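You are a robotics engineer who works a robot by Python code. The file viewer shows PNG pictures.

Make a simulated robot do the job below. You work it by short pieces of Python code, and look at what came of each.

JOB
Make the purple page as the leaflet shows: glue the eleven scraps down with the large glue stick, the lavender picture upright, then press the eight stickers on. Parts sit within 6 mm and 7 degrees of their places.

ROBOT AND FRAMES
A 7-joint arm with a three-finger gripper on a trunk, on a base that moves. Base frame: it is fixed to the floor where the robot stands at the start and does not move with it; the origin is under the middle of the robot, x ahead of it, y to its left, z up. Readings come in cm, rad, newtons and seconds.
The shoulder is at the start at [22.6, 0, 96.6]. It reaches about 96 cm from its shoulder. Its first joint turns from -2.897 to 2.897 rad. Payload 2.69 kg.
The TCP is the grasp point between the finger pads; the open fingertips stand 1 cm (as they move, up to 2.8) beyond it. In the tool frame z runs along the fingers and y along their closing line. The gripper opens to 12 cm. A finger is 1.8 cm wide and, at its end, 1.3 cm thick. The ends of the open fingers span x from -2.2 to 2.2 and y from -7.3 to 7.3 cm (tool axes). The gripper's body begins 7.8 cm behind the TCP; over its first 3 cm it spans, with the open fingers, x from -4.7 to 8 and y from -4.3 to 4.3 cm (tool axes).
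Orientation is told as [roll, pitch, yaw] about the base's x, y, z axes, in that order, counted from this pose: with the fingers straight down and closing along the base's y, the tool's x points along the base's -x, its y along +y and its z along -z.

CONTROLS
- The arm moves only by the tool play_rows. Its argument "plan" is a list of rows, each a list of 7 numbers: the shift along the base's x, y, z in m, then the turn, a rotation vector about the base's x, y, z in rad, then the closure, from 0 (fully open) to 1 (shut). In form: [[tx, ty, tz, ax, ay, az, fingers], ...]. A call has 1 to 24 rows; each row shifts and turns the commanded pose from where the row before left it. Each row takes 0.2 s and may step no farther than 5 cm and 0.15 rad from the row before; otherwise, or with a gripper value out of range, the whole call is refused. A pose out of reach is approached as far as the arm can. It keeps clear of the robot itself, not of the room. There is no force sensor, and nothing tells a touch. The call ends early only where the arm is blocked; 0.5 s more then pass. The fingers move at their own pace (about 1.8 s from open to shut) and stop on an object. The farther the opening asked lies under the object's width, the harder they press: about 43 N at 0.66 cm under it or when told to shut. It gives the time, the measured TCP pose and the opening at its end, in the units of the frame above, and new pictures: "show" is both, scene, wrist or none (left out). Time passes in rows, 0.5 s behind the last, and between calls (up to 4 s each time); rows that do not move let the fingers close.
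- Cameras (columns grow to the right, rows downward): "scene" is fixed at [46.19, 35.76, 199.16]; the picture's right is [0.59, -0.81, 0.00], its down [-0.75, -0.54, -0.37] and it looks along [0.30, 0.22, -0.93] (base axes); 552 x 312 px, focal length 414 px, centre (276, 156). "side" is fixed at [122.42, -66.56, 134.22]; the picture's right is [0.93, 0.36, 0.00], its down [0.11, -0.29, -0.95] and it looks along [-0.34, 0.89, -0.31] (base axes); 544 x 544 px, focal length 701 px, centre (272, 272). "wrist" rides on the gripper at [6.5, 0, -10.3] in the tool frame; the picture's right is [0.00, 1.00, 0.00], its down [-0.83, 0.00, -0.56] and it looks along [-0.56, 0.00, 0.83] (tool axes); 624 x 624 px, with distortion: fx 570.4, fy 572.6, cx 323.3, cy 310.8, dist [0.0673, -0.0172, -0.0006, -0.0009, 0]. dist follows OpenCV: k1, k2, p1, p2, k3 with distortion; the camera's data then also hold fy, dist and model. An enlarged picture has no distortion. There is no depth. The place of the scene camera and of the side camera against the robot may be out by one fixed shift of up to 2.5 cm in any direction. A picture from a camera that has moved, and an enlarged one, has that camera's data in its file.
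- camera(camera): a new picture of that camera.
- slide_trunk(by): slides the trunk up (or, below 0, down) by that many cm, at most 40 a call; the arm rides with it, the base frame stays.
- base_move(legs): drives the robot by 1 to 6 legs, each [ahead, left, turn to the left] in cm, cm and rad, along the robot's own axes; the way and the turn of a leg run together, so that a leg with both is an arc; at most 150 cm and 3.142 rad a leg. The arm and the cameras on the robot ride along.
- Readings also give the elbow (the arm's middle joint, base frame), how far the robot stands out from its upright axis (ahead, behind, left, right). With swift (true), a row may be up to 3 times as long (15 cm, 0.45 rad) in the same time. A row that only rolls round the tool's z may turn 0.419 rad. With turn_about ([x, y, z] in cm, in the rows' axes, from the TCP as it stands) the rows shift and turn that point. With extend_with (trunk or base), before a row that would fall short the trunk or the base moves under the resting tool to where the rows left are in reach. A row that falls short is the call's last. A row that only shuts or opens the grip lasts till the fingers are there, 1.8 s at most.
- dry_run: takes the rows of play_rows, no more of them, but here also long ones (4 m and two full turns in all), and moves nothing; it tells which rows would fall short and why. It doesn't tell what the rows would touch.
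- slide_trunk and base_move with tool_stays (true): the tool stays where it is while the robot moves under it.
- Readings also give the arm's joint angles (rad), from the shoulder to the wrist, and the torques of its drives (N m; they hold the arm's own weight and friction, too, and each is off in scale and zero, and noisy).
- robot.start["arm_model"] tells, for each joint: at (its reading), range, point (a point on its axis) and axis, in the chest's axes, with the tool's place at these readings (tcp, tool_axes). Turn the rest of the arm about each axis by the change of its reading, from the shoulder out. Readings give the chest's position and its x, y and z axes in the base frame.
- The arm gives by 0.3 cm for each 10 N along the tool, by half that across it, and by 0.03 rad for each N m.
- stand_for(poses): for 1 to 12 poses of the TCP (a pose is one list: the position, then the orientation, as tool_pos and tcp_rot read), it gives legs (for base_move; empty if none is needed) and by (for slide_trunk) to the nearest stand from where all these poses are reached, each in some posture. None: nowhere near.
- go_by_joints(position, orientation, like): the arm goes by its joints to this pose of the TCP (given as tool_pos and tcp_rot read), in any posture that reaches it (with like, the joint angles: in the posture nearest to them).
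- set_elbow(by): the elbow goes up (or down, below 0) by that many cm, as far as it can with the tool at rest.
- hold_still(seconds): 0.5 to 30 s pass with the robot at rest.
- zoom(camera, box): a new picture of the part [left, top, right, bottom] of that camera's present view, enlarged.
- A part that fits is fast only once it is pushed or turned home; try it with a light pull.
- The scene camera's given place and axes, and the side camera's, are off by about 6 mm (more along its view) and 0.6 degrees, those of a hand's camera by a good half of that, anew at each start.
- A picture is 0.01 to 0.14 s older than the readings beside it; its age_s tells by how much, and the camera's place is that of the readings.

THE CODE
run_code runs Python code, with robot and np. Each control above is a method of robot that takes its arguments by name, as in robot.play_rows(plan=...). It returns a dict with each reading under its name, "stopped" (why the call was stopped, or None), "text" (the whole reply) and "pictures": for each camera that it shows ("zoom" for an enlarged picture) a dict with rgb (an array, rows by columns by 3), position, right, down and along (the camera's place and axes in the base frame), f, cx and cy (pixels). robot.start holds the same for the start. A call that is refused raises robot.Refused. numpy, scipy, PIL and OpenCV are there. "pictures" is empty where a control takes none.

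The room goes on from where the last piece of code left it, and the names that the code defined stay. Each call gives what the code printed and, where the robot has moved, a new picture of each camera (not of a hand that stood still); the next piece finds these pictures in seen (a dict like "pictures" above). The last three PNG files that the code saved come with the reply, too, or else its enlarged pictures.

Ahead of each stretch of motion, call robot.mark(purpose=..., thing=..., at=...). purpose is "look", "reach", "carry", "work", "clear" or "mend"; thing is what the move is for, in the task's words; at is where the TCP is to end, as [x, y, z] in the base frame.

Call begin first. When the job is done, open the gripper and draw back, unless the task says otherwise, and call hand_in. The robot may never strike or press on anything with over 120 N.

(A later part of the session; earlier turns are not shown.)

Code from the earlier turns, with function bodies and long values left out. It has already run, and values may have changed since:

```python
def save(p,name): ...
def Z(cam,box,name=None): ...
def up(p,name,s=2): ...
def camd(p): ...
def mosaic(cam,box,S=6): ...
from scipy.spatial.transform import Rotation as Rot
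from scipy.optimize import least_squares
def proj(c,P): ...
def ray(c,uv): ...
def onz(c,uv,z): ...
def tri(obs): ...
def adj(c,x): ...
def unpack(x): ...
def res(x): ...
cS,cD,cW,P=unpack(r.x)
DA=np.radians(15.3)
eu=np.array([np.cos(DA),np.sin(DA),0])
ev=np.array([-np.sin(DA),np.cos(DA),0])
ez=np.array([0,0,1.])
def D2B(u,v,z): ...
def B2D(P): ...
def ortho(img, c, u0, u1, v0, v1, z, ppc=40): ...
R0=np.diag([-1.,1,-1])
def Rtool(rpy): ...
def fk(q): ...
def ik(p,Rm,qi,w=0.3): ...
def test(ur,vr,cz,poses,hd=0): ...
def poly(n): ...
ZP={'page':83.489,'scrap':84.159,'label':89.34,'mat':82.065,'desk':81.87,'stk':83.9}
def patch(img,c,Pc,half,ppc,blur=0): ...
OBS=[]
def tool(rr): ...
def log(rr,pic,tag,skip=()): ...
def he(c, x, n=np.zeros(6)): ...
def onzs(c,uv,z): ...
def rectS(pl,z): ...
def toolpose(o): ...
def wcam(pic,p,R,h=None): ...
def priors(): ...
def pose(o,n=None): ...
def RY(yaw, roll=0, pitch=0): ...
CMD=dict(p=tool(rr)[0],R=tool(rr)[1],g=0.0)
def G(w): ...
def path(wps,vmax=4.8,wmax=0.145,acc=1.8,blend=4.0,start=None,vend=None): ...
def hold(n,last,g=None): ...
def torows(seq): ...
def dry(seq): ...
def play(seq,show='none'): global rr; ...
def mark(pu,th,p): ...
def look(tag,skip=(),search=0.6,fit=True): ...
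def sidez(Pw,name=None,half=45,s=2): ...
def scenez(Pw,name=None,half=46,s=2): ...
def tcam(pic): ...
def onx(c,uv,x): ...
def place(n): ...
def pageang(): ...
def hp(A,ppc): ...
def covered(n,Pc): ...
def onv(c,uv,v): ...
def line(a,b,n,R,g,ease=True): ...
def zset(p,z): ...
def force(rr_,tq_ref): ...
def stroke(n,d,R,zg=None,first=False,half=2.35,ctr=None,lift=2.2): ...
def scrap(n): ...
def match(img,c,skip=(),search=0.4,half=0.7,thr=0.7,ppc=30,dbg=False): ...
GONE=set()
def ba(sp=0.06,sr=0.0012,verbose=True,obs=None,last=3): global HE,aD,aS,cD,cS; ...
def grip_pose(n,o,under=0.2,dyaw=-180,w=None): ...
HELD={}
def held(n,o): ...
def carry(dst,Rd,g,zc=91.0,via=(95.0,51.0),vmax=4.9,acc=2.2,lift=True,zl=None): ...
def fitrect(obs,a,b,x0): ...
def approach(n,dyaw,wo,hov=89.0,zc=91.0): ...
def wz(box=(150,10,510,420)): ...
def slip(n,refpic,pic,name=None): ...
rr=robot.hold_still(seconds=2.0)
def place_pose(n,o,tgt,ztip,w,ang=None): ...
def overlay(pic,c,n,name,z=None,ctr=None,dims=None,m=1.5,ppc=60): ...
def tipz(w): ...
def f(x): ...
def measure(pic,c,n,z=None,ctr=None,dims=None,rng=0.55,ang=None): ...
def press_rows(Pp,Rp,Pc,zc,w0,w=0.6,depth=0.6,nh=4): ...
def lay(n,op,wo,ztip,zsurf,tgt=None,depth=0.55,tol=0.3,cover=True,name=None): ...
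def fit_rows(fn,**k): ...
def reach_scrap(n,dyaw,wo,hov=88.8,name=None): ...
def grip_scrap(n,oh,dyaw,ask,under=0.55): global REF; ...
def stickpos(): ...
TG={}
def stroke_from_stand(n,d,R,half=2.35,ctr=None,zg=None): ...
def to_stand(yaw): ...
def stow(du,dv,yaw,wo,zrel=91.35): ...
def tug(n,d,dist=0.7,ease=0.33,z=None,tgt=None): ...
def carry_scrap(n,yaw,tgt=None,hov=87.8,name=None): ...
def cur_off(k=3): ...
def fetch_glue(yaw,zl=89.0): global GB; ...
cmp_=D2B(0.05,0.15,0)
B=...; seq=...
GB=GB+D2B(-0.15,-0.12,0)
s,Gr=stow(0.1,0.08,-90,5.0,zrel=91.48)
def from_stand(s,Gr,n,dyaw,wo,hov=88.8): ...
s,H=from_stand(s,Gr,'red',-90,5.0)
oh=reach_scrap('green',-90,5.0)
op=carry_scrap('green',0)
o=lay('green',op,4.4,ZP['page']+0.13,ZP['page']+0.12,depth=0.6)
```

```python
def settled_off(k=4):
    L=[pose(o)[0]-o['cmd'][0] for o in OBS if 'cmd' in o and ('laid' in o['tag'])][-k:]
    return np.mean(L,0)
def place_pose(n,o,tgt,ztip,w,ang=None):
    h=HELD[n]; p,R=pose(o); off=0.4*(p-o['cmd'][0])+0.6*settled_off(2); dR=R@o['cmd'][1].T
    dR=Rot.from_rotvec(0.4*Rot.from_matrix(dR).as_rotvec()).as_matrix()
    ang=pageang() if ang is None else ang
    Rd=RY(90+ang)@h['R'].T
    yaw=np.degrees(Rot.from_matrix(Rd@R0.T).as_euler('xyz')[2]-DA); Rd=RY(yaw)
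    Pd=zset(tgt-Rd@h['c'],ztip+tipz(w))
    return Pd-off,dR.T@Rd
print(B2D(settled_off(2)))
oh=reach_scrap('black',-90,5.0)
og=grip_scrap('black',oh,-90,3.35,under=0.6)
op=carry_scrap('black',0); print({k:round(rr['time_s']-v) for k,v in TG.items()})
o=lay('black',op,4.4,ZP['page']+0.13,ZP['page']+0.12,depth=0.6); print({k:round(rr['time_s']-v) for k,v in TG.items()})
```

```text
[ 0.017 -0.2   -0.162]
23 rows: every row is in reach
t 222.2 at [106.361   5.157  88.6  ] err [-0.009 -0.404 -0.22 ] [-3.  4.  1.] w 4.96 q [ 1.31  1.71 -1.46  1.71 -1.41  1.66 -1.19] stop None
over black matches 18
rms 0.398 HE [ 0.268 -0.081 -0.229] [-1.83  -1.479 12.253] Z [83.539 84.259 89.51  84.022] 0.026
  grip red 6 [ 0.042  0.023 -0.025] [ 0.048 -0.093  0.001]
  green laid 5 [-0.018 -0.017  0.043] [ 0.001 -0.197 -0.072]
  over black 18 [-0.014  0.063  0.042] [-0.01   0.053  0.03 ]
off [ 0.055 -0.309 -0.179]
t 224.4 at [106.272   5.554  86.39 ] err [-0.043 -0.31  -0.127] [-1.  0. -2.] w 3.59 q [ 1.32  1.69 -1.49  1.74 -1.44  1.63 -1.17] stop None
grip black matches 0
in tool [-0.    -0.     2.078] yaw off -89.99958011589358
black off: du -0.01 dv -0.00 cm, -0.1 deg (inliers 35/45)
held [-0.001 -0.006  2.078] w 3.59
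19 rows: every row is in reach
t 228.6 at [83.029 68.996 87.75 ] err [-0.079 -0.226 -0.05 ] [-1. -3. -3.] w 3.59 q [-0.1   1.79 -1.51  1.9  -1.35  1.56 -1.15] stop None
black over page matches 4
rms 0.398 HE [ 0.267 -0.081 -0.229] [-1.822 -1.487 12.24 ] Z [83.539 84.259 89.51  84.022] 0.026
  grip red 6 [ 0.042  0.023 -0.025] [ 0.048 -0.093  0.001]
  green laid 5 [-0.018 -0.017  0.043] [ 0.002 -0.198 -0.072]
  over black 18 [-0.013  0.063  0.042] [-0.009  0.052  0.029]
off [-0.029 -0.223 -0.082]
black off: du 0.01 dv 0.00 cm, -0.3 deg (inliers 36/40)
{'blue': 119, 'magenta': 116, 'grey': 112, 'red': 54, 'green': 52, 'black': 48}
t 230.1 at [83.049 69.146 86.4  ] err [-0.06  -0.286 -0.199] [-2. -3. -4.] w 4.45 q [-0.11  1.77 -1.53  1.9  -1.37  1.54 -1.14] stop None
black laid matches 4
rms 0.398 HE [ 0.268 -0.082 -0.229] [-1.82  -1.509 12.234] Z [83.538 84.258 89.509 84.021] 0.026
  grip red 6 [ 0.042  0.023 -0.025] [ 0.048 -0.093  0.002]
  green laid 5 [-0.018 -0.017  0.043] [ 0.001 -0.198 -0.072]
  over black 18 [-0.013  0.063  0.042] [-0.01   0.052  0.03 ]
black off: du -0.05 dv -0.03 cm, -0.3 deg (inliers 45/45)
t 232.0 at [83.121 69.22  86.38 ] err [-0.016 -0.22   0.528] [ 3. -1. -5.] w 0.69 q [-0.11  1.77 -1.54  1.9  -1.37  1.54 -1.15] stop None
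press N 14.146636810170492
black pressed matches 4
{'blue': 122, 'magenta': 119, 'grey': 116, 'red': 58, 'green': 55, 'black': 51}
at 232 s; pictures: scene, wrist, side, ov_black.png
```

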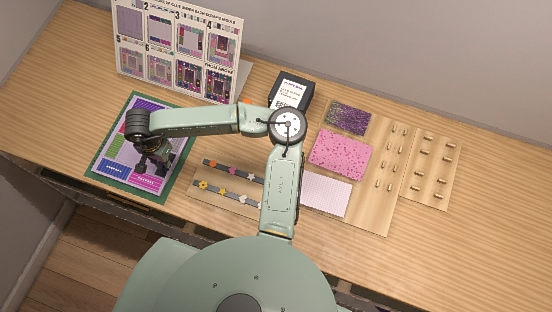

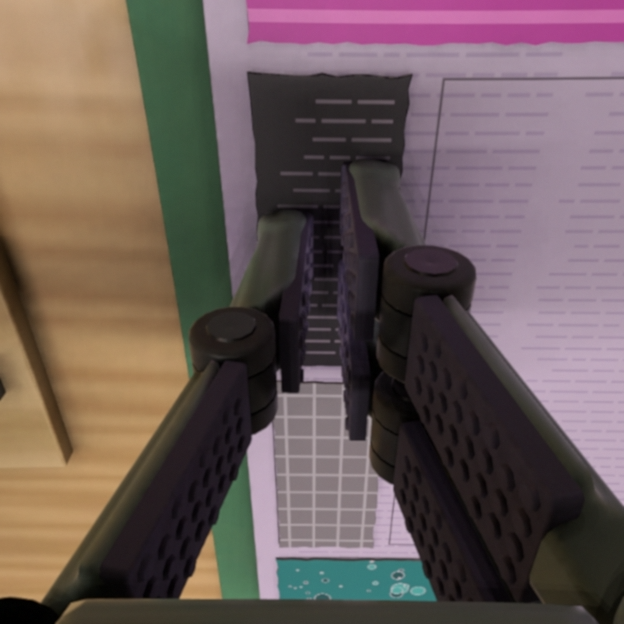

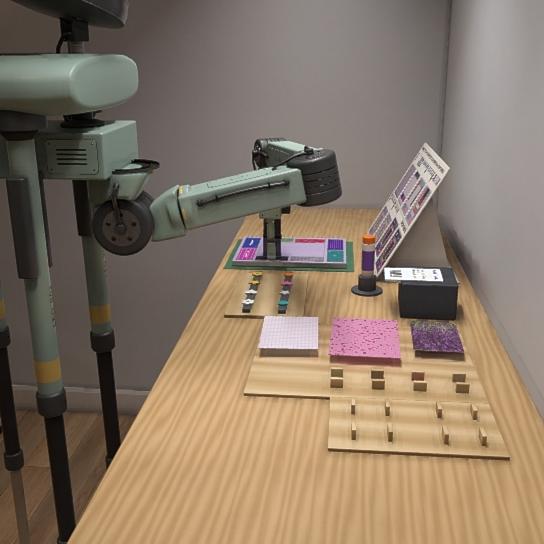

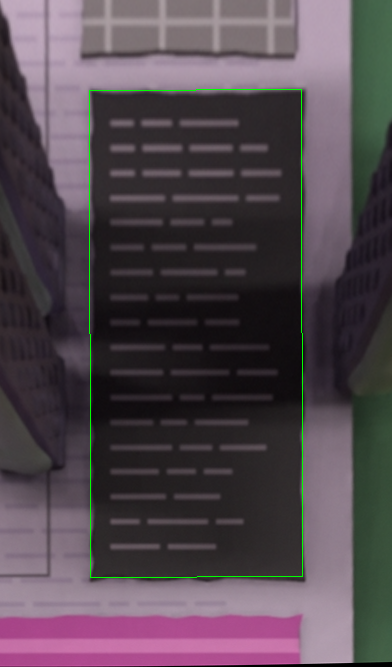

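```python
print(rr['text'])
CH=np.array(rr['chest position']); CA=np.array(rr['chest axes']).T
def ikw(p,R,q): return ik(CA.T@(p-CH),CA.T@R,q)
def RT(yaw,al): return RY(yaw,roll=-(90-al))
def tcp_for(corner,R,w): return corner-R@np.array([0,w/2,tipz(w)])
q=np.array(rr['joint angles'])
L=[('stand',D2B(106.1,51.3,99.6),RY(0)),('pre',tcp_for(D2B(103.4,31,86),RT(-2,45),2),RT(-2,45)),('in',tcp_for(D2B(103.4,28.2,83.4),RT(-2,45),2),RT(-2,45)),('lift',tcp_for(D2B(103.4,28,86.2),RT(-2,37),2),RT(-2,37)),('up',tcp_for(D2B(103.4,26,96),RT(-2,37),0.1),RT(-2,37)),('m1',tcp_for(D2B(94,34,97),RT(25,37),0.1),RT(25,37)),('m2',tcp_for(D2B(87,50,97),RT(55,37),0.1),RT(55,37)),('hover',tcp_for(D2B(83.3,76.1,94),RT(90,37),0.1),RT(90,37)),('low',tcp_for(D2B(79.9,76.1,84.6),RT(90,45),2.2),RT(90,45))]
for n,p,R in L:
    q,e=ikw(p,R,q); pts=fk(q)[2]@CA.T+CH; print('%-6s %.2f'%(n,e),q.round(2),'elbow',B2D(pts[3]).round(0),'wrist',B2D(pts[5]).round(1))
def longdry(L):
    seq=[(p,R,0.0) for n,p,R in L]; t=robot.dry_run(plan=torows(seq))['text']; print(t)
longdry([('u',CMD['p']+[0,0,10],CMD['R'])]+L)
```

```text
time_s: 232.0
tool_pos: [61.91, 88.7, 86.38]
tcp_rot: [0.003, -0.001, 0.266]
gripper_width: 0.69
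joint angles: [-0.106, 1.772, -1.536, 1.895, -1.372, 1.538, -1.147]
joint torques: [-0.58, 10.72, 3.98, -0.55, 0.09, -0.47, 0.0]
elbow: [82.23, 58.74, 110.21]
joints allow a turn about the tool's z of: [4.189, -1.745]
trunk travel left (down, up): [-60.8, 0.5]
robot x, y, heading: [28.56, 36.61, 0.258]
stands out: [64.2, 30.6, 46.2, 30.6]
chest position: [40.77, 40.25, 102.95]
chest axes: [[0.9667, 0.2561, 0.0007], [-0.2561, 0.9667, 0.0009], [-0.0005, -0.001, 1.0]]
stand  0.00 [ 0.36  1.84 -1.31  1.59 -1.29  1.82 -1.85] elbow [ 93.  19. 113.] wrist [106.1  51.3 123.1]
pre    0.00 [ 0.44  1.97 -1.83  1.85 -1.42  2.   -1.81] elbow [ 92.  17. 116.] wrist [104.   48.9 105.3]
in     0.00 [ 0.49  1.95 -1.87  1.9  -1.48  1.95 -1.82] elbow [ 91.  15. 115.] wrist [104.   46.1 102.7]
lift   0.00 [ 0.39  2.04 -1.96  1.86 -1.42  2.   -1.83] elbow [ 91.  18. 118.] wrist [104.1  48.4 102.8]
up     3.45 [ 0.5   2.15 -1.86  1.87 -1.38  2.   -1.96] elbow [ 88.  16. 122.] wrist [104.6  45.8 109.6]
m1     4.81 [ 0.47  2.15 -1.6   2.3  -1.38  2.   -1.87] elbow [ 88.  17. 123.] wrist [ 86.2  51.1 110.3]
m2     4.65 [-0.03  2.15 -1.59  2.3  -1.4   2.   -1.89] elbow [ 90.  32. 123.] wrist [ 71.6  60.9 110.4]
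hover  0.00 [-0.62  2.1  -1.81  1.86 -1.76  1.89 -2.38] elbow [ 84.  49. 120.] wrist [ 62.5  76.1 109.8]
low    0.00 [-0.64  1.96 -1.85  1.88 -1.77  1.81 -2.28] elbow [ 85.  51. 116.] wrist [ 62.1  76.1 104. ]
would fall short: row 6, 7, 8, 9 (row 6: joint 2, 6 at its end (1 is at the shoulder); short by 3.3 cm and 0.0 rad; another posture of the arm reaches the last pose; with extend_with the robot looks for a place from which the rows are in reach)
at 232 s; pictures: scene, wrist, side
```

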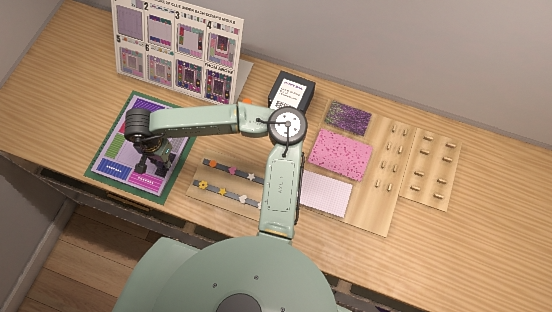

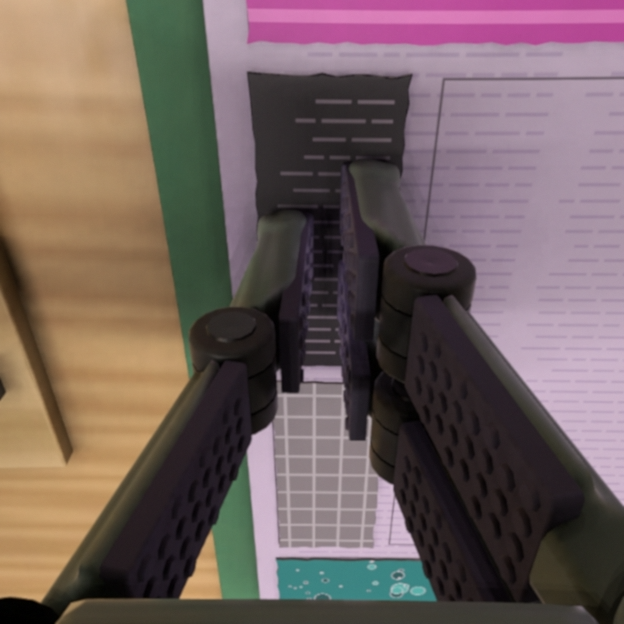

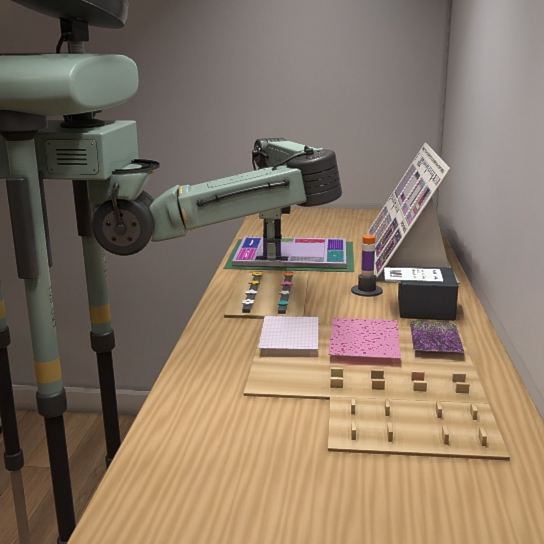

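```python
def margin(p,R,qi):
    pc=CA.T@(p-CH); Rc=CA.T@R
    def f(q):
        a,b,_,_=fk(q); return np.concatenate([(a-pc)*20,Rot.from_matrix(b@Rc.T).as_rotvec()*600,[np.exp(8*(q[1]-2.164)),np.exp(8*(q[5]-2.007)),np.exp(8*(q[3]-2.566))]])
    s=least_squares(f,qi); q=s.x; return min(2.164-q[1],2.007-q[5],2.566-q[3]),q
qi=np.array([0.4,2.0,-1.8,1.9,-1.4,1.95,-1.85])
print('pinch pos / yaw / alpha -> joint margin (far edge at 85.6)')
for (u,v),yaws in [((103.4,25),(0,15,30)),((103.4,18),(0,15,30)),((98,25),(0,20,40)),((95,32),(20,40,60)),((92,42),(40,60,80)),((88,52),(60,80,90)),((86,62),(70,90))]:
    for y in yaws:
        out=[]
        for al in (15,22,30,37,45,55,70,85):
            R=RT(y,al); p=tcp_for(D2B(u,v,85.6+15.9*np.sin(np.radians(al))),R,0.1); m,q=margin(p,R,qi); out.append(m)
        print((u,v),y,np.round(out,2))
```

```text
pinch pos / yaw / alpha -> joint margin (far edge at 85.6)
(103.4, 25) 0 [-0.02 -0.03 -0.03 -0.03 -0.01  0.02  0.09  0.17]
(103.4, 25) 15 [-0.02 -0.02 -0.01  0.    0.02  0.06  0.11  0.18]
(103.4, 25) 30 [-0.01 -0.    0.02  0.04  0.07  0.11  0.15  0.19]
(103.4, 18) 0 [-0.01 -0.02 -0.02 -0.01  0.01  0.04  0.1   0.17]
(103.4, 18) 15 [-0.01 -0.01  0.01  0.03  0.06  0.09  0.14  0.19]
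(103.4, 18) 30 [0.   0.02 0.06 0.09 0.12 0.15 0.18 0.2 ]
(98, 25) 0 [-0.04 -0.05 -0.05 -0.04 -0.03  0.01  0.08  0.17]
(98, 25) 20 [-0.04 -0.04 -0.03 -0.01  0.02  0.06  0.12  0.19]
(98, 25) 40 [-0.04 -0.02  0.01  0.05  0.09  0.13  0.17  0.2 ]
(95, 32) 20 [-0.04 -0.05 -0.05 -0.04 -0.02  0.02  0.1   0.18]
(95, 32) 40 [-0.05 -0.05 -0.03 -0.    0.03  0.08  0.14  0.2 ]
(95, 32) 60 [-0.15 -0.17 -0.15 -0.1  -0.03  0.09  0.19  0.21]
(92, 42) 40 [-0.04 -0.05 -0.05 -0.04 -0.01  0.03  0.1   0.18]
(92, 42) 60 [-0.05 -0.05 -0.03  0.    0.04  0.09  0.14  0.2 ]
(92, 42) 80 [-0.19 -0.21 -0.19 -0.14 -0.05  0.07  0.2   0.21]
(88, 52) 60 [-0.04 -0.05 -0.04 -0.03  0.    0.04  0.11  0.18]
(88, 52) 80 [-0.05 -0.04 -0.01  0.02  0.06  0.1   0.16  0.2 ]
(88, 52) 90 [-0.06 -0.08 -0.07 -0.03  0.04  0.15  0.18  0.21]
(86, 62) 70 [-0.02 -0.03 -0.02 -0.01  0.02  0.05  0.11  0.18]
(86, 62) 90 [-0.02 -0.    0.02  0.05  0.08  0.12  0.16  0.19]
at 232 s; pictures: none, as the robot has not moved
```

```python
print('rack top',B2D(tri([(cS,(1898,1424)),(cD,(262,1219))])),B2D(tri([(cS,(2258,1270)),(cD,(767,1549))])))
print('rack left edge',B2D(onz(cS,[(1552,594),(1318,1214)],82.46)))
cP,aP,bP,angP=scrap('pink'); print(B2D(cP),aP,bP,angP)
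fP=-RY(angP)[:,1]   # from the pinched (left) end to the far (right) end
sP=-RY(angP)[:,0]   # across, away from the robot
E0=zset(cP-8.47*fP-1.6*sP,ZP['scrap']-0.12); print('edge',B2D(E0))
def pose_edge(E,yaw,al,w,s):
    """the scrap's edge E lies on the lower pad, s from its tip"""
    R=RT(yaw,al); return E+s*R[:,2]-R@np.array([0,w/2,tipz(w)]),R
rad=np.radians
def E_pick(phi):
    if phi<=24: piv=E0+13.0*fP; return piv-13.0*np.cos(rad(phi))*fP+13.0*np.sin(rad(phi))*ez
    F=zset(E0+16.6*fP,82.5); return F-17*np.cos(rad(phi))*fP+17*np.sin(rad(phi))*ez
PA=pageang(); fQ=-RY(90+PA)[:,1]; sQ=-RY(90+PA)[:,0]
F1_=zset(place('pink')+8.47*fQ-1.6*sQ,ZP['page'])
def E_lay(phi,h=0): return F1_+h*ez-16.94*np.cos(rad(phi))*fQ+16.94*np.sin(rad(phi))*ez
S=1.1
L=[('u',CMD['p']+[0,0,10],CMD['R']),('stand',D2B(106.1,51.3,99.6),RY(0)),('mid',*pose_edge(E0+D2B(0,8,9),angP,65,2,S)),('pre',*pose_edge(E0-2.2*fP+1.0*ez,angP,46,2,S)),('in',*pose_edge(E0,angP,45,2,S)),('12',*pose_edge(E_pick(12),angP,45,2,S)),('24',*pose_edge(E_pick(24),angP,47,0.1,S)),('40',*pose_edge(E_pick(40),angP,52,0.1,S)),('57',*pose_edge(E_pick(57),angP,57,0.1,S)),
('up',*pose_edge(zset(E_pick(57),101.6),angP+8,68,0.1,S)),('m1',*pose_edge(D2B(95,35,101.8),35,68,0.1,S)),('m2',*pose_edge(D2B(90,55,101.8),70,68,0.1,S)),('m3',*pose_edge(E_lay(55,2.0),90+PA,55,0.1,S)),('hov',*pose_edge(E_lay(38,0.6),90+PA,38,0.1,S)),('20',*pose_edge(E_lay(20),90+PA,42,2.2,S)),('6',*pose_edge(E_lay(6),90+PA,45,2.2,S)),('back',*pose_edge(E_lay(6)-2*fQ,90+PA,45,2.2,S)),('press',zset(place('pink'),88),RY(30))]
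q=np.array(rr['joint angles'])
for n,p,R in L:
    m,_=margin(p,R,q); q,e=ikw(p,R,q); pts=fk(q)[2]@CA.T+CH; print('%-6s err %.2f margin %.2f'%(n,e,m),q.round(2),'tcp',B2D(p).round(1),'elbow',B2D(pts[3]).round(0),'wrist',B2D(pts[5]).round(1))
longdry(L)
```

```text
rack top [85.415  0.653 82.447] [ 98.885 -13.86   82.445]
rack left edge [[122.842  29.943  82.46 ]
 [ 85.477  30.022  82.46 ]]
[104.697  20.556  84.258] 12.079980175145149 16.872854942890704 -1.8410373256844625
edge [103.37   29.073  84.138]
u      err 0.00 margin 0.31 [-0.12  1.88 -1.39  1.8  -1.22  1.67 -1.19] tcp [83.1 69.4 95.9] elbow [ 93.  35. 115.] wrist [ 83.2  69.4 119.4]
stand  err 0.00 margin 0.26 [ 0.36  1.84 -1.31  1.59 -1.29  1.82 -1.85] tcp [106.1  51.3  99.6] elbow [ 93.  19. 113.] wrist [106.1  51.3 123.1]
mid    err 0.00 margin 0.13 [ 0.55  1.9  -1.48  1.83 -1.34  2.   -1.84] tcp [103.4  36.9  95.1] elbow [ 91.  13. 115.] wrist [103.7  46.8 116.4]
pre    err 0.00 margin 0.13 [ 0.46  1.92 -1.82  1.87 -1.47  2.   -1.81] tcp [103.5  31.7  87. ] elbow [ 92.  16. 114.] wrist [104.  48. 104.]
in     err 0.00 margin 0.14 [ 0.5   1.92 -1.84  1.9  -1.5   1.98 -1.82] tcp [103.4  29.5  86. ] elbow [ 91.  14. 114.] wrist [103.9  46.2 102.7]
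12     err 0.00 margin 0.10 [ 0.52  1.97 -1.8   1.9  -1.46  2.   -1.85] tcp [103.4  29.2  88.7] elbow [ 91.  14. 116.] wrist [103.9  45.9 105.4]
24     err 0.00 margin 0.09 [ 0.56  1.99 -1.75  1.91 -1.43  1.99 -1.88] tcp [103.4  28.9  90.5] elbow [ 90.  13. 117.] wrist [103.9  45.  107.7]
40     err 0.00 margin 0.07 [ 0.71  2.04 -1.62  1.93 -1.4   1.98 -1.98] tcp [103.3  26.4  94.6] elbow [ 87.  10. 119.] wrist [103.8  40.8 113.2]
57     err 0.00 margin 0.07 [ 0.87  2.06 -1.5   1.94 -1.38  1.97 -2.11] tcp [103.2  22.5  98. ] elbow [ 83.   6. 120.] wrist [103.6  35.3 117.8]
up     err 0.00 margin 0.09 [ 0.99  2.02 -1.29  1.9  -1.31  1.96 -2.32] tcp [103.1  22.2 103. ] elbow [ 80.   3. 120.] wrist [102.1  31.  124.8]
m1     err 0.00 margin 0.10 [ 0.82  2.06 -1.13  2.17 -1.19  1.9  -2.33] tcp [ 94.7  35.4 103.2] elbow [ 83.   7. 121.] wrist [ 89.7  42.6 125. ]
m2     err 0.00 margin 0.12 [ 0.26  2.12 -1.23  2.06 -1.24  1.81 -2.51] tcp [ 89.5  55.2 103.2] elbow [ 90.  23. 123.] wrist [ 81.3  58.2 125. ]
m3     err 0.00 margin 0.14 [-0.41  2.1  -1.58  1.72 -1.59  1.79 -2.66] tcp [ 85.4  76.1 100.6] elbow [ 87.  43. 121.] wrist [ 71.9  76.1 119.9]
hov    err 0.00 margin 0.10 [-0.6   2.08 -1.78  1.86 -1.77  1.9  -2.39] tcp [81.5 76.1 95.5] elbow [ 84.  49. 120.] wrist [ 62.9  76.1 110. ]
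20     err 0.00 margin 0.15 [-0.63  2.   -1.8   1.88 -1.77  1.87 -2.32] tcp [79.5 76.1 91.3] elbow [ 85.  50. 117.] wrist [ 62.   76.1 107. ]
6      err 0.00 margin 0.20 [-0.64  1.94 -1.83  1.88 -1.79  1.83 -2.28] tcp [78.7 76.1 87.3] elbow [ 85.  51. 115.] wrist [ 62.1  76.1 103.9]
back   err 0.00 margin 0.19 [-0.68  1.94 -1.83  1.88 -1.77  1.85 -2.24] tcp [76.7 76.1 87.3] elbow [ 84.  52. 115.] wrist [ 60.1  76.  103.9]
press  err 0.00 margin 0.40 [-0.31  1.72 -1.51  1.5  -1.42  1.64 -1.85] tcp [87.5 77.7 88. ] elbow [ 93.  42. 109.] wrist [ 87.5  77.7 111.5]
every row is in reach
at 232 s; pictures: scene, wrist, side
```

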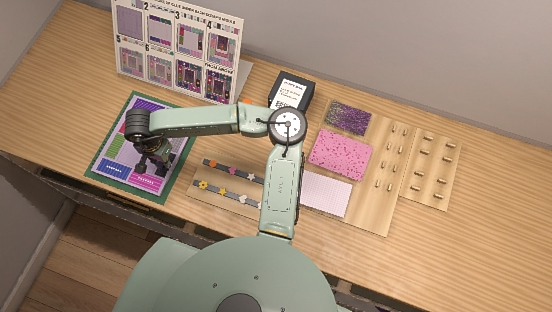

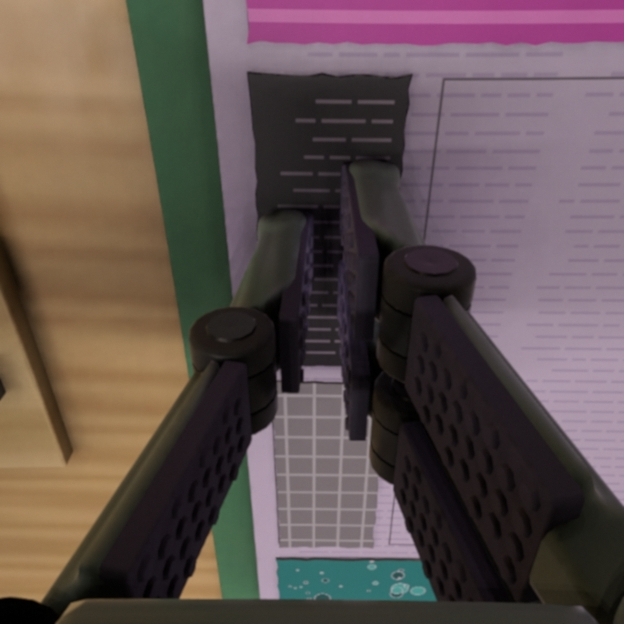

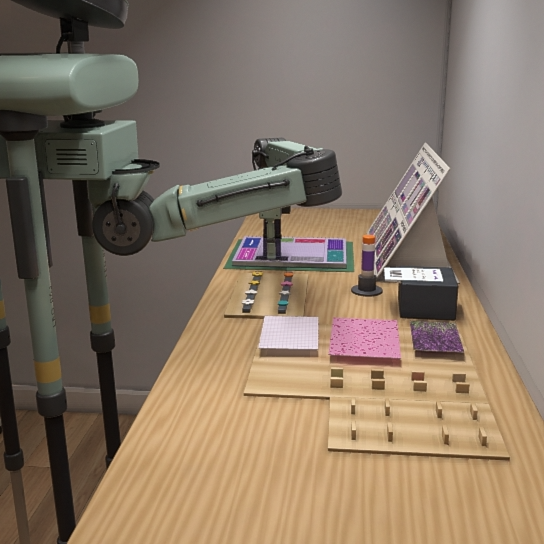

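```python
def cur_off(k=3): return settled_off(3)
ogl=fetch_glue(0); print(B2D(pose(ogl)[0]),B2D(GB))
def stick_top(o):
    im=o['pic']['rgb'].astype(int); col=im[380:500,322:332].mean(1); m=(col[:,0]>1.9*col[:,1])&(col[:,0]>2.5*col[:,2])
    return 380+np.nonzero(m)[0].max()
print([(x['tag'],stick_top(x)) for x in OBS if x['tag'] in('stick gripped','glue over teal','over stand')])
```

```text
16 rows: every row is in reach
t 236.5 at [105.986  51.198  91.17 ] err [-0.099 -0.25  -0.237] [-5.  2. -0.] w 2.71 q [ 0.39  1.78 -1.45  1.69 -1.35  1.66 -1.83] stop None
stick w 2.71
stick gripped matches 2
[106.003  51.219  91.108] [106.085  51.447  91.407]
[('glue over teal', np.int64(398)), ('over stand', np.int64(419)), ('stick gripped', np.int64(467)), ('over stand', np.int64(468)), ('stick gripped', np.int64(465)), ('over stand', np.int64(455)), ('stick gripped', np.int64(423))]
at 237 s; pictures: scene, wrist, side
```

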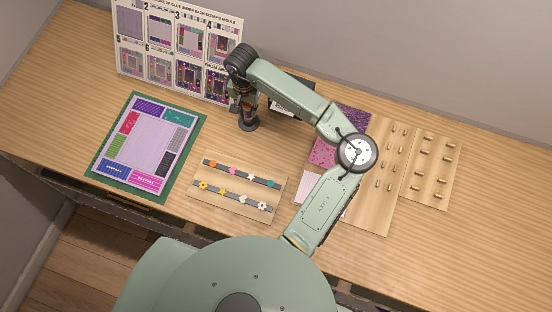

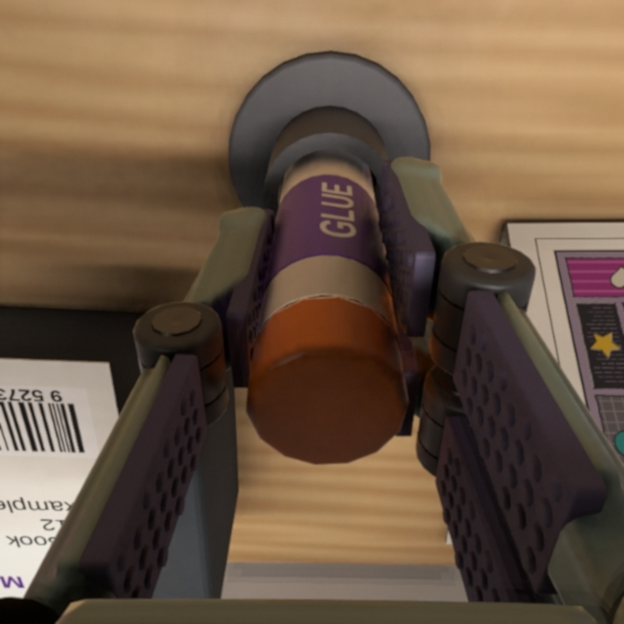

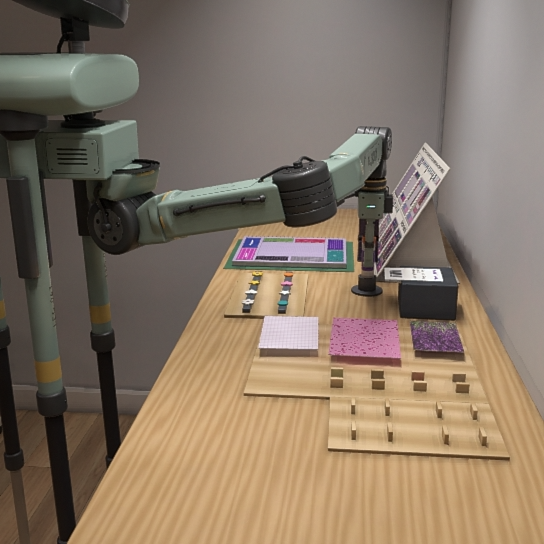

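```python
ZG=91.38; cmp_=D2B(0.03,0.22,0)
seq,B=stroke_from_stand('pink',-ev,RY(0),ctr=place('pink')+cmp_)
if 'every row' not in dry(seq): raise RuntimeError
mark('work','glue stroke for the pink scrap',B); play(seq); TG['pink']=rr['time_s']-1.8
GB=GB+D2B(0.0,0.05,0)
o,a_,b_=to_stand(0)
a=scenez(place('pink'),'pg.png',half=75)
```

```text
19 rows: every row is in reach
t 240.6 at [87.474 75.39  91.57 ] err [-0.03  -0.004  0.19 ] [5. 4. 3.] w 2.71 q [-0.24  1.84 -1.53  1.57 -1.3   1.61 -1.33] stop None
12 rows: every row is in reach
t 243.4 at [106.029  51.279  94.79 ] err [-0.056 -0.218 -0.21 ] [-4.  2.  3.] w 2.71 q [ 0.38  1.81 -1.4   1.66 -1.31  1.72 -1.83] stop None
over stand matches 5
tcp [105.952  51.232  94.8  ] at grip [106.004  51.22   91.107]
at 243 s; pictures: scene, wrist, side, stand.png, pg.png
```

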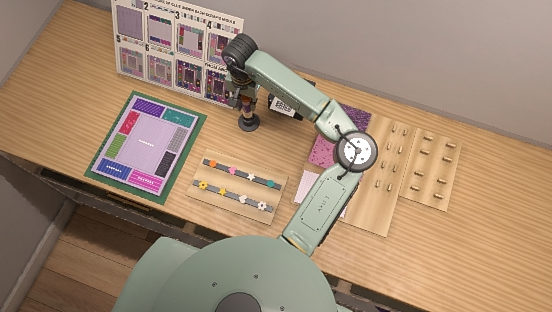

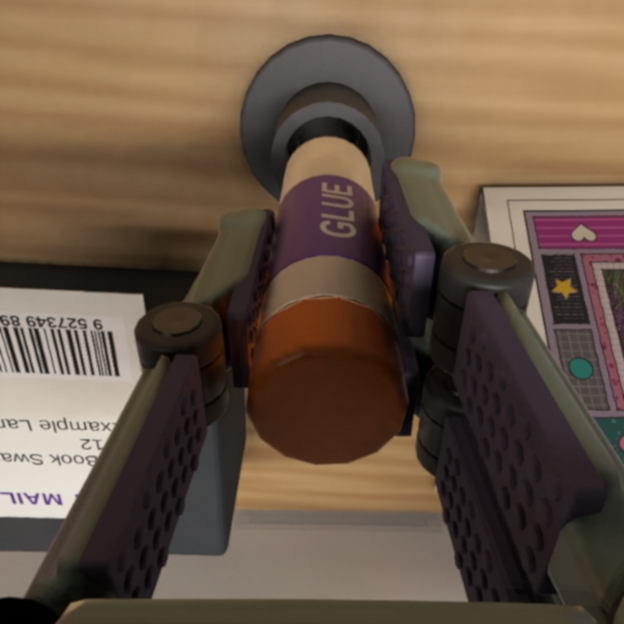

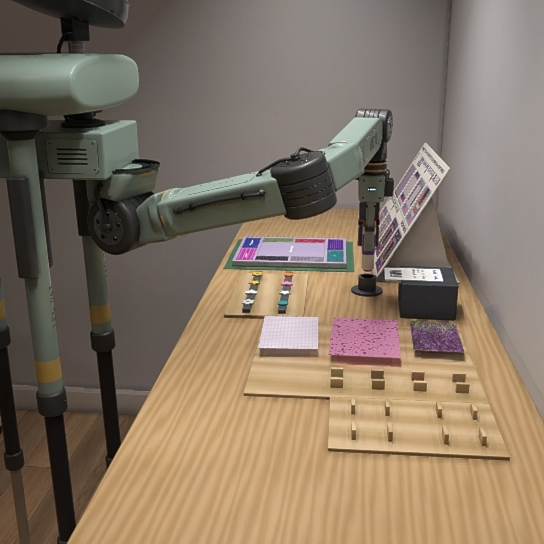

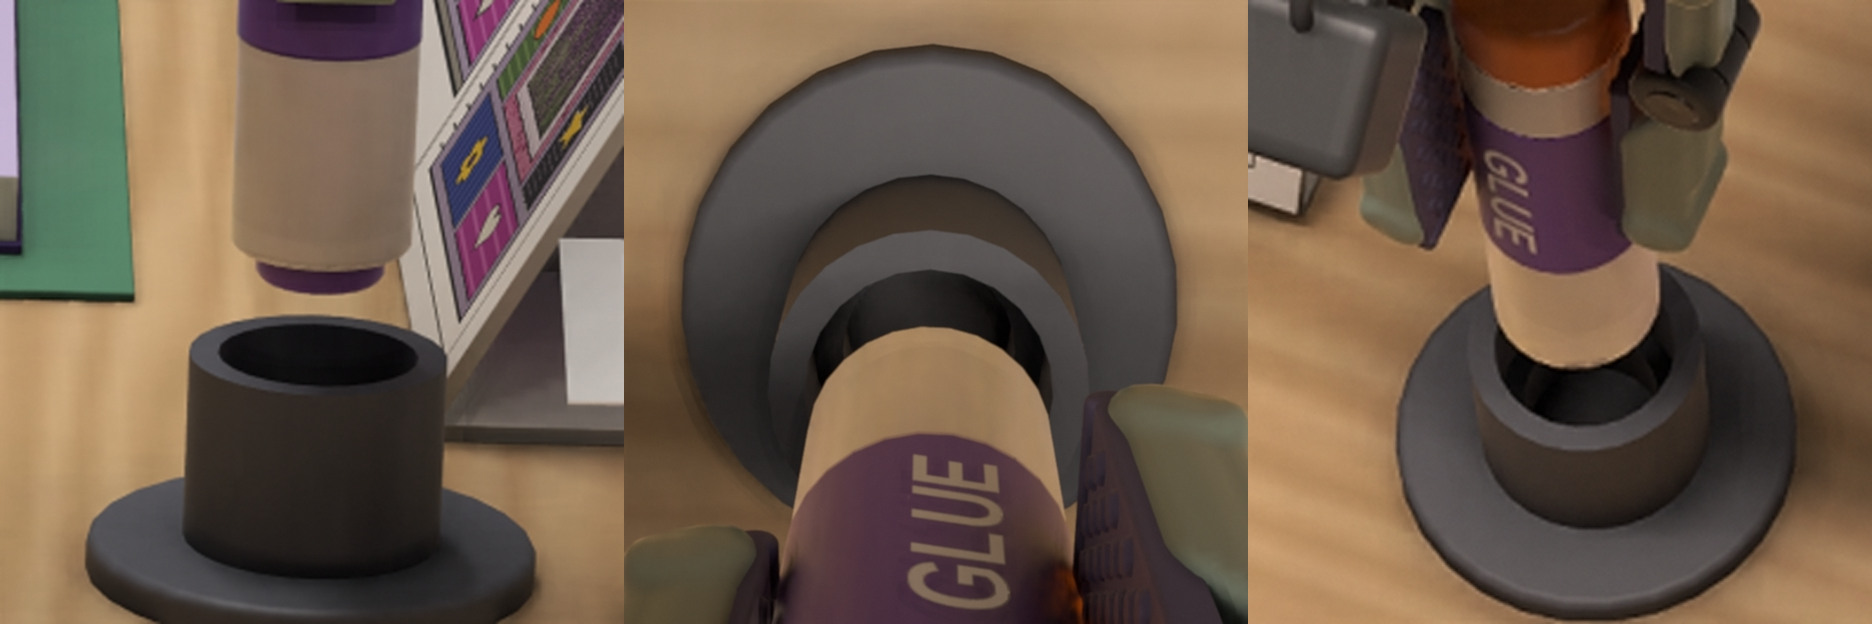

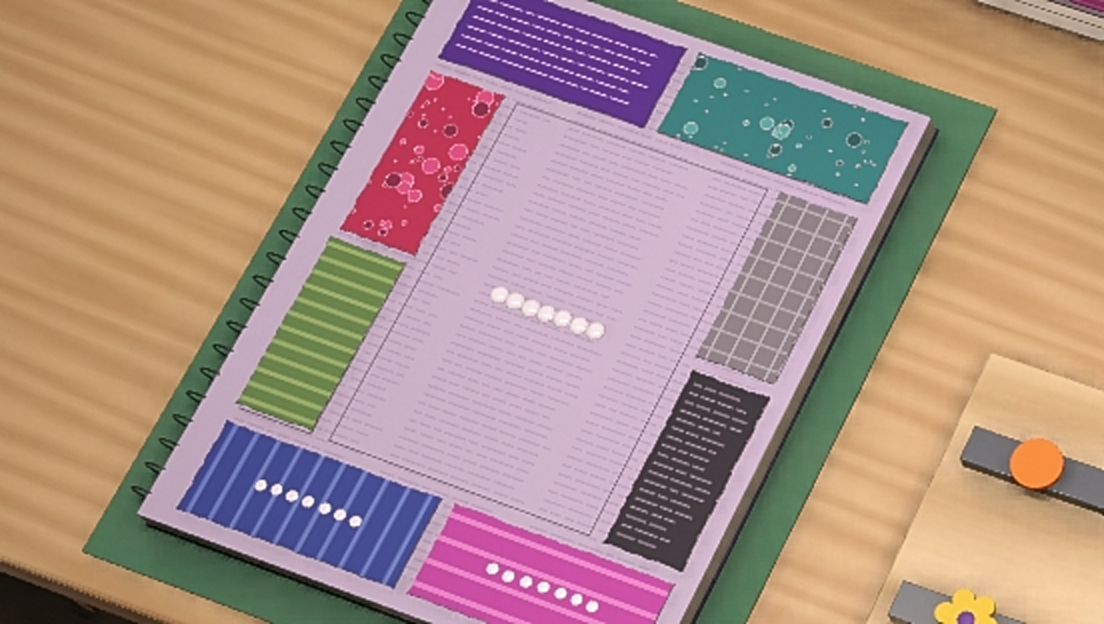

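```python
OFF=D2B(-0.03,-0.22,-0.2)
s,Gr=stow(0.0,0.0,0,5.0,zrel=91.45)
def pe(E,yaw,al,w,s=1.1,g=None):
    p,R=pose_edge(E,yaw,al,w,s); return (p-OFF,R,G(w) if g is None else g)
pre=pe(E0-1.5*fP+0.3*ez,angP,45,2.0)
s+=path([(zset(Gr,99.8),RY(0),G(5.0)),(D2B(104.3,42,98.5),RT(angP/2,76),G(2.0)),pe(E0-3.0*fP+5.0*ez,angP,50,2.0),pre],start=s[-1],blend=2.5,acc=1.4,vmax=4.2,wmax=0.12)
def clear(seq):
    sp=stickpos(); best=[9e9,9e9]
    for p,R,g in seq[5:]:
        pts=np.array([[x,y,z] for z in np.linspace(-7.8,-28,12) for x in np.linspace(-4.7,8 if z>-16 else 4.7,5) for y in(-4.6,4.6)]+[[x,y,2.8] for x in(-2.2,2.2) for y in(-3.3,0,3.3)])
        W=p+pts@R.T; d=np.hypot(np.maximum(np.hypot(W[:,0]-sp[0],W[:,1]-sp[1])-1.45,0),np.maximum(W[:,2]-94.6,0)); best[0]=min(best[0],d.min())
        Dk=B2D(W); e=np.maximum(np.maximum([109.1,34.4,80]-Dk,Dk-[124,46.5,89.55]),0); best[1]=min(best[1],np.linalg.norm(e,axis=1).min())
    return np.round(best,1)
print(clear(s),clear([pre]*5+[pe(E0,angP,45,2.0)]))
if 'every row' not in dry(s): raise RuntimeError
mark('reach','pink scrap',pe(E0,angP,45,2.0)[0]); play(s)
oh=look('before pink',search=0.5); print('off',B2D(pose(oh)[0]-CMD['p']),Rot.from_matrix(pose(oh)[1]@CMD['R'].T).as_rotvec()*1000)
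PW=Z('wrist',[180,60,480,360]); up(PW,'pw.png',1.5); sidez(E0,'ps.png',half=35)
```

```text
t 245.0 at [105.995  51.382  91.28 ] err [-0.09  -0.116 -0.17 ] [-4.  2.  3.] w 2.71 q [ 0.39  1.77 -1.44  1.69 -1.36  1.68 -1.82] stop None
F [ 1.799  0.135 -0.637]
[1.8 0.7] [3.8 0.7]
15 rows: every row is in reach
t 248.8 at [103.47   31.048  86.35 ] err [ 0.007 -0.203 -0.16 ] [-7.  4. -3.] w 2.02 q [ 0.44  1.98 -1.9   1.88 -1.42  1.92 -1.81] stop None
before pink matches 55
rms 0.393 HE [ 0.267 -0.078 -0.237] [-1.82  -1.465 12.244] Z [83.548 84.269 89.521 84.032] 0.025
  over black 18 [-0.017  0.058  0.044] [-0.019  0.059  0.019]
  over stand 5 [ 0.043  0.042 -0.028] [0.272 0.427 0.543]
  before pink 55 [-0.053  0.064 -0.016] [-0.376 -0.187  0.256]
off [-0.137 -0.138 -0.148] [-6.681  3.118 -2.107]
at 249 s; pictures: scene, wrist, side, pw.png, ps.png
```

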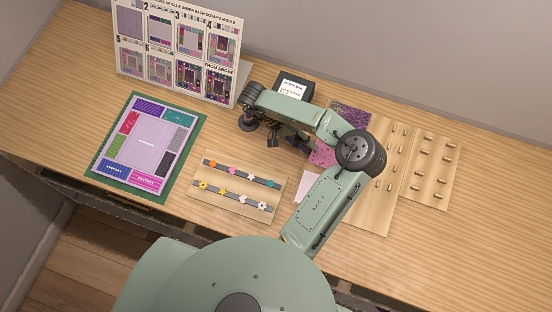

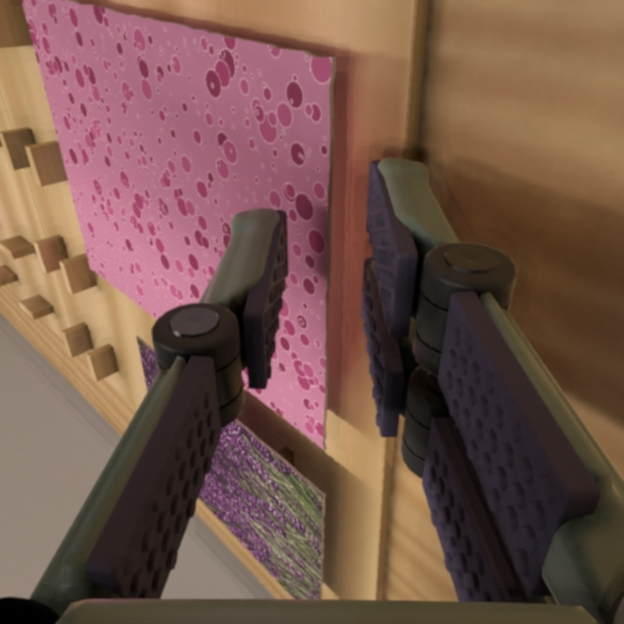

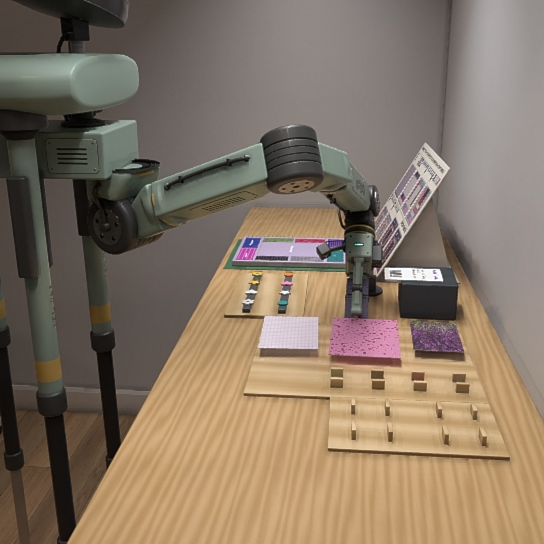

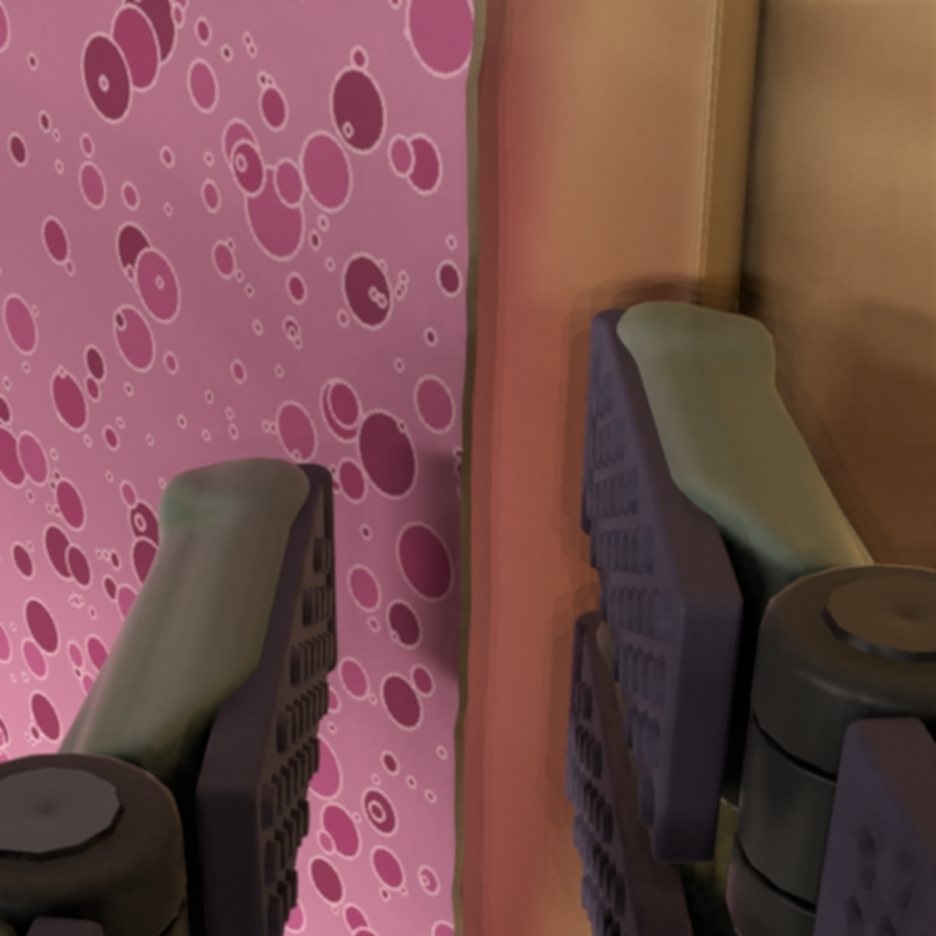

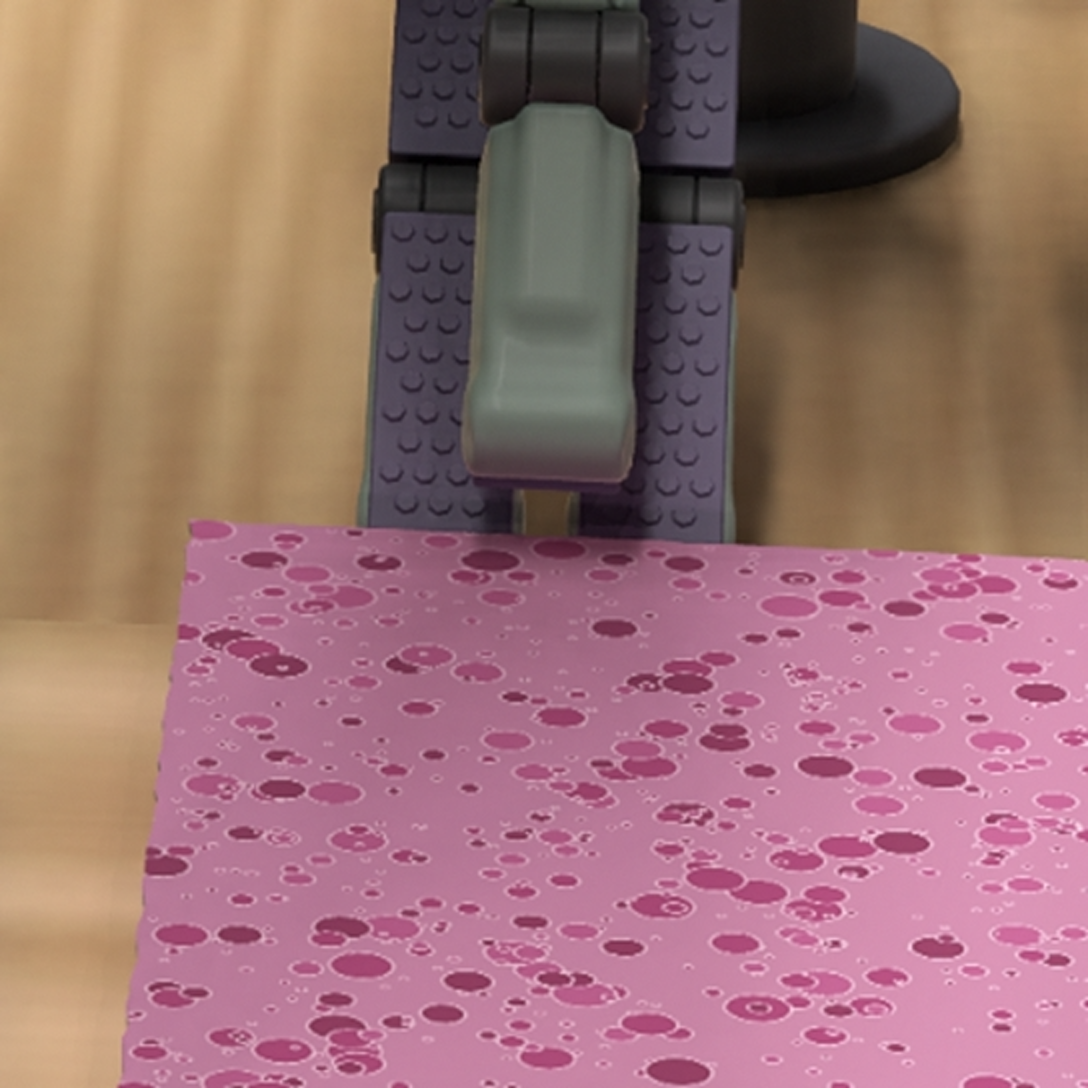

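```python
cP,aP,bP,angP=scrap('pink'); E0=zset(cP-8.47*fP-1.6*sP,ZP['scrap']-0.12)
OFF=pose(oh)[0]-CMD['p']; OFF=0.6*OFF+0.4*D2B(-0.03,-0.22,-0.2)
S=1.15
seq=[pe(E0-1.0*fP+0.33*ez,angP,45,2.0,S),pe(E0-0.45*fP+0.27*ez,angP,45,2.0,S),pe(E0-0.12*fP+0.05*ez,angP,45,2.0,S),pe(E0,angP,45,2.0,S)]
seq+=[pe(E_pick(ph),angP,45,2.0,S) for ph in (1.5,4,7,9.5,11)]
play(seq); GONE.add('pink')
o=look('pink on ramp',fit=False); PW=Z('wrist',[180,60,480,360]); up(PW,'pw.png',1.5); PS=sidez(E0+6*fP,'ps.png',half=55); print('age',rr['time_s']-TG['pink'])
```

```text
t 251.1 at [103.403  29.21   88.44 ] err [-0.068 -0.209 -0.196] [-4.  4. -3.] w 2.02 q [ 0.5   2.03 -1.87  1.9  -1.42  1.93 -1.85] stop None
pink on ramp matches 32
age 12.300000000000011
at 251 s; pictures: scene, wrist, side, pw.png, ps.png
```

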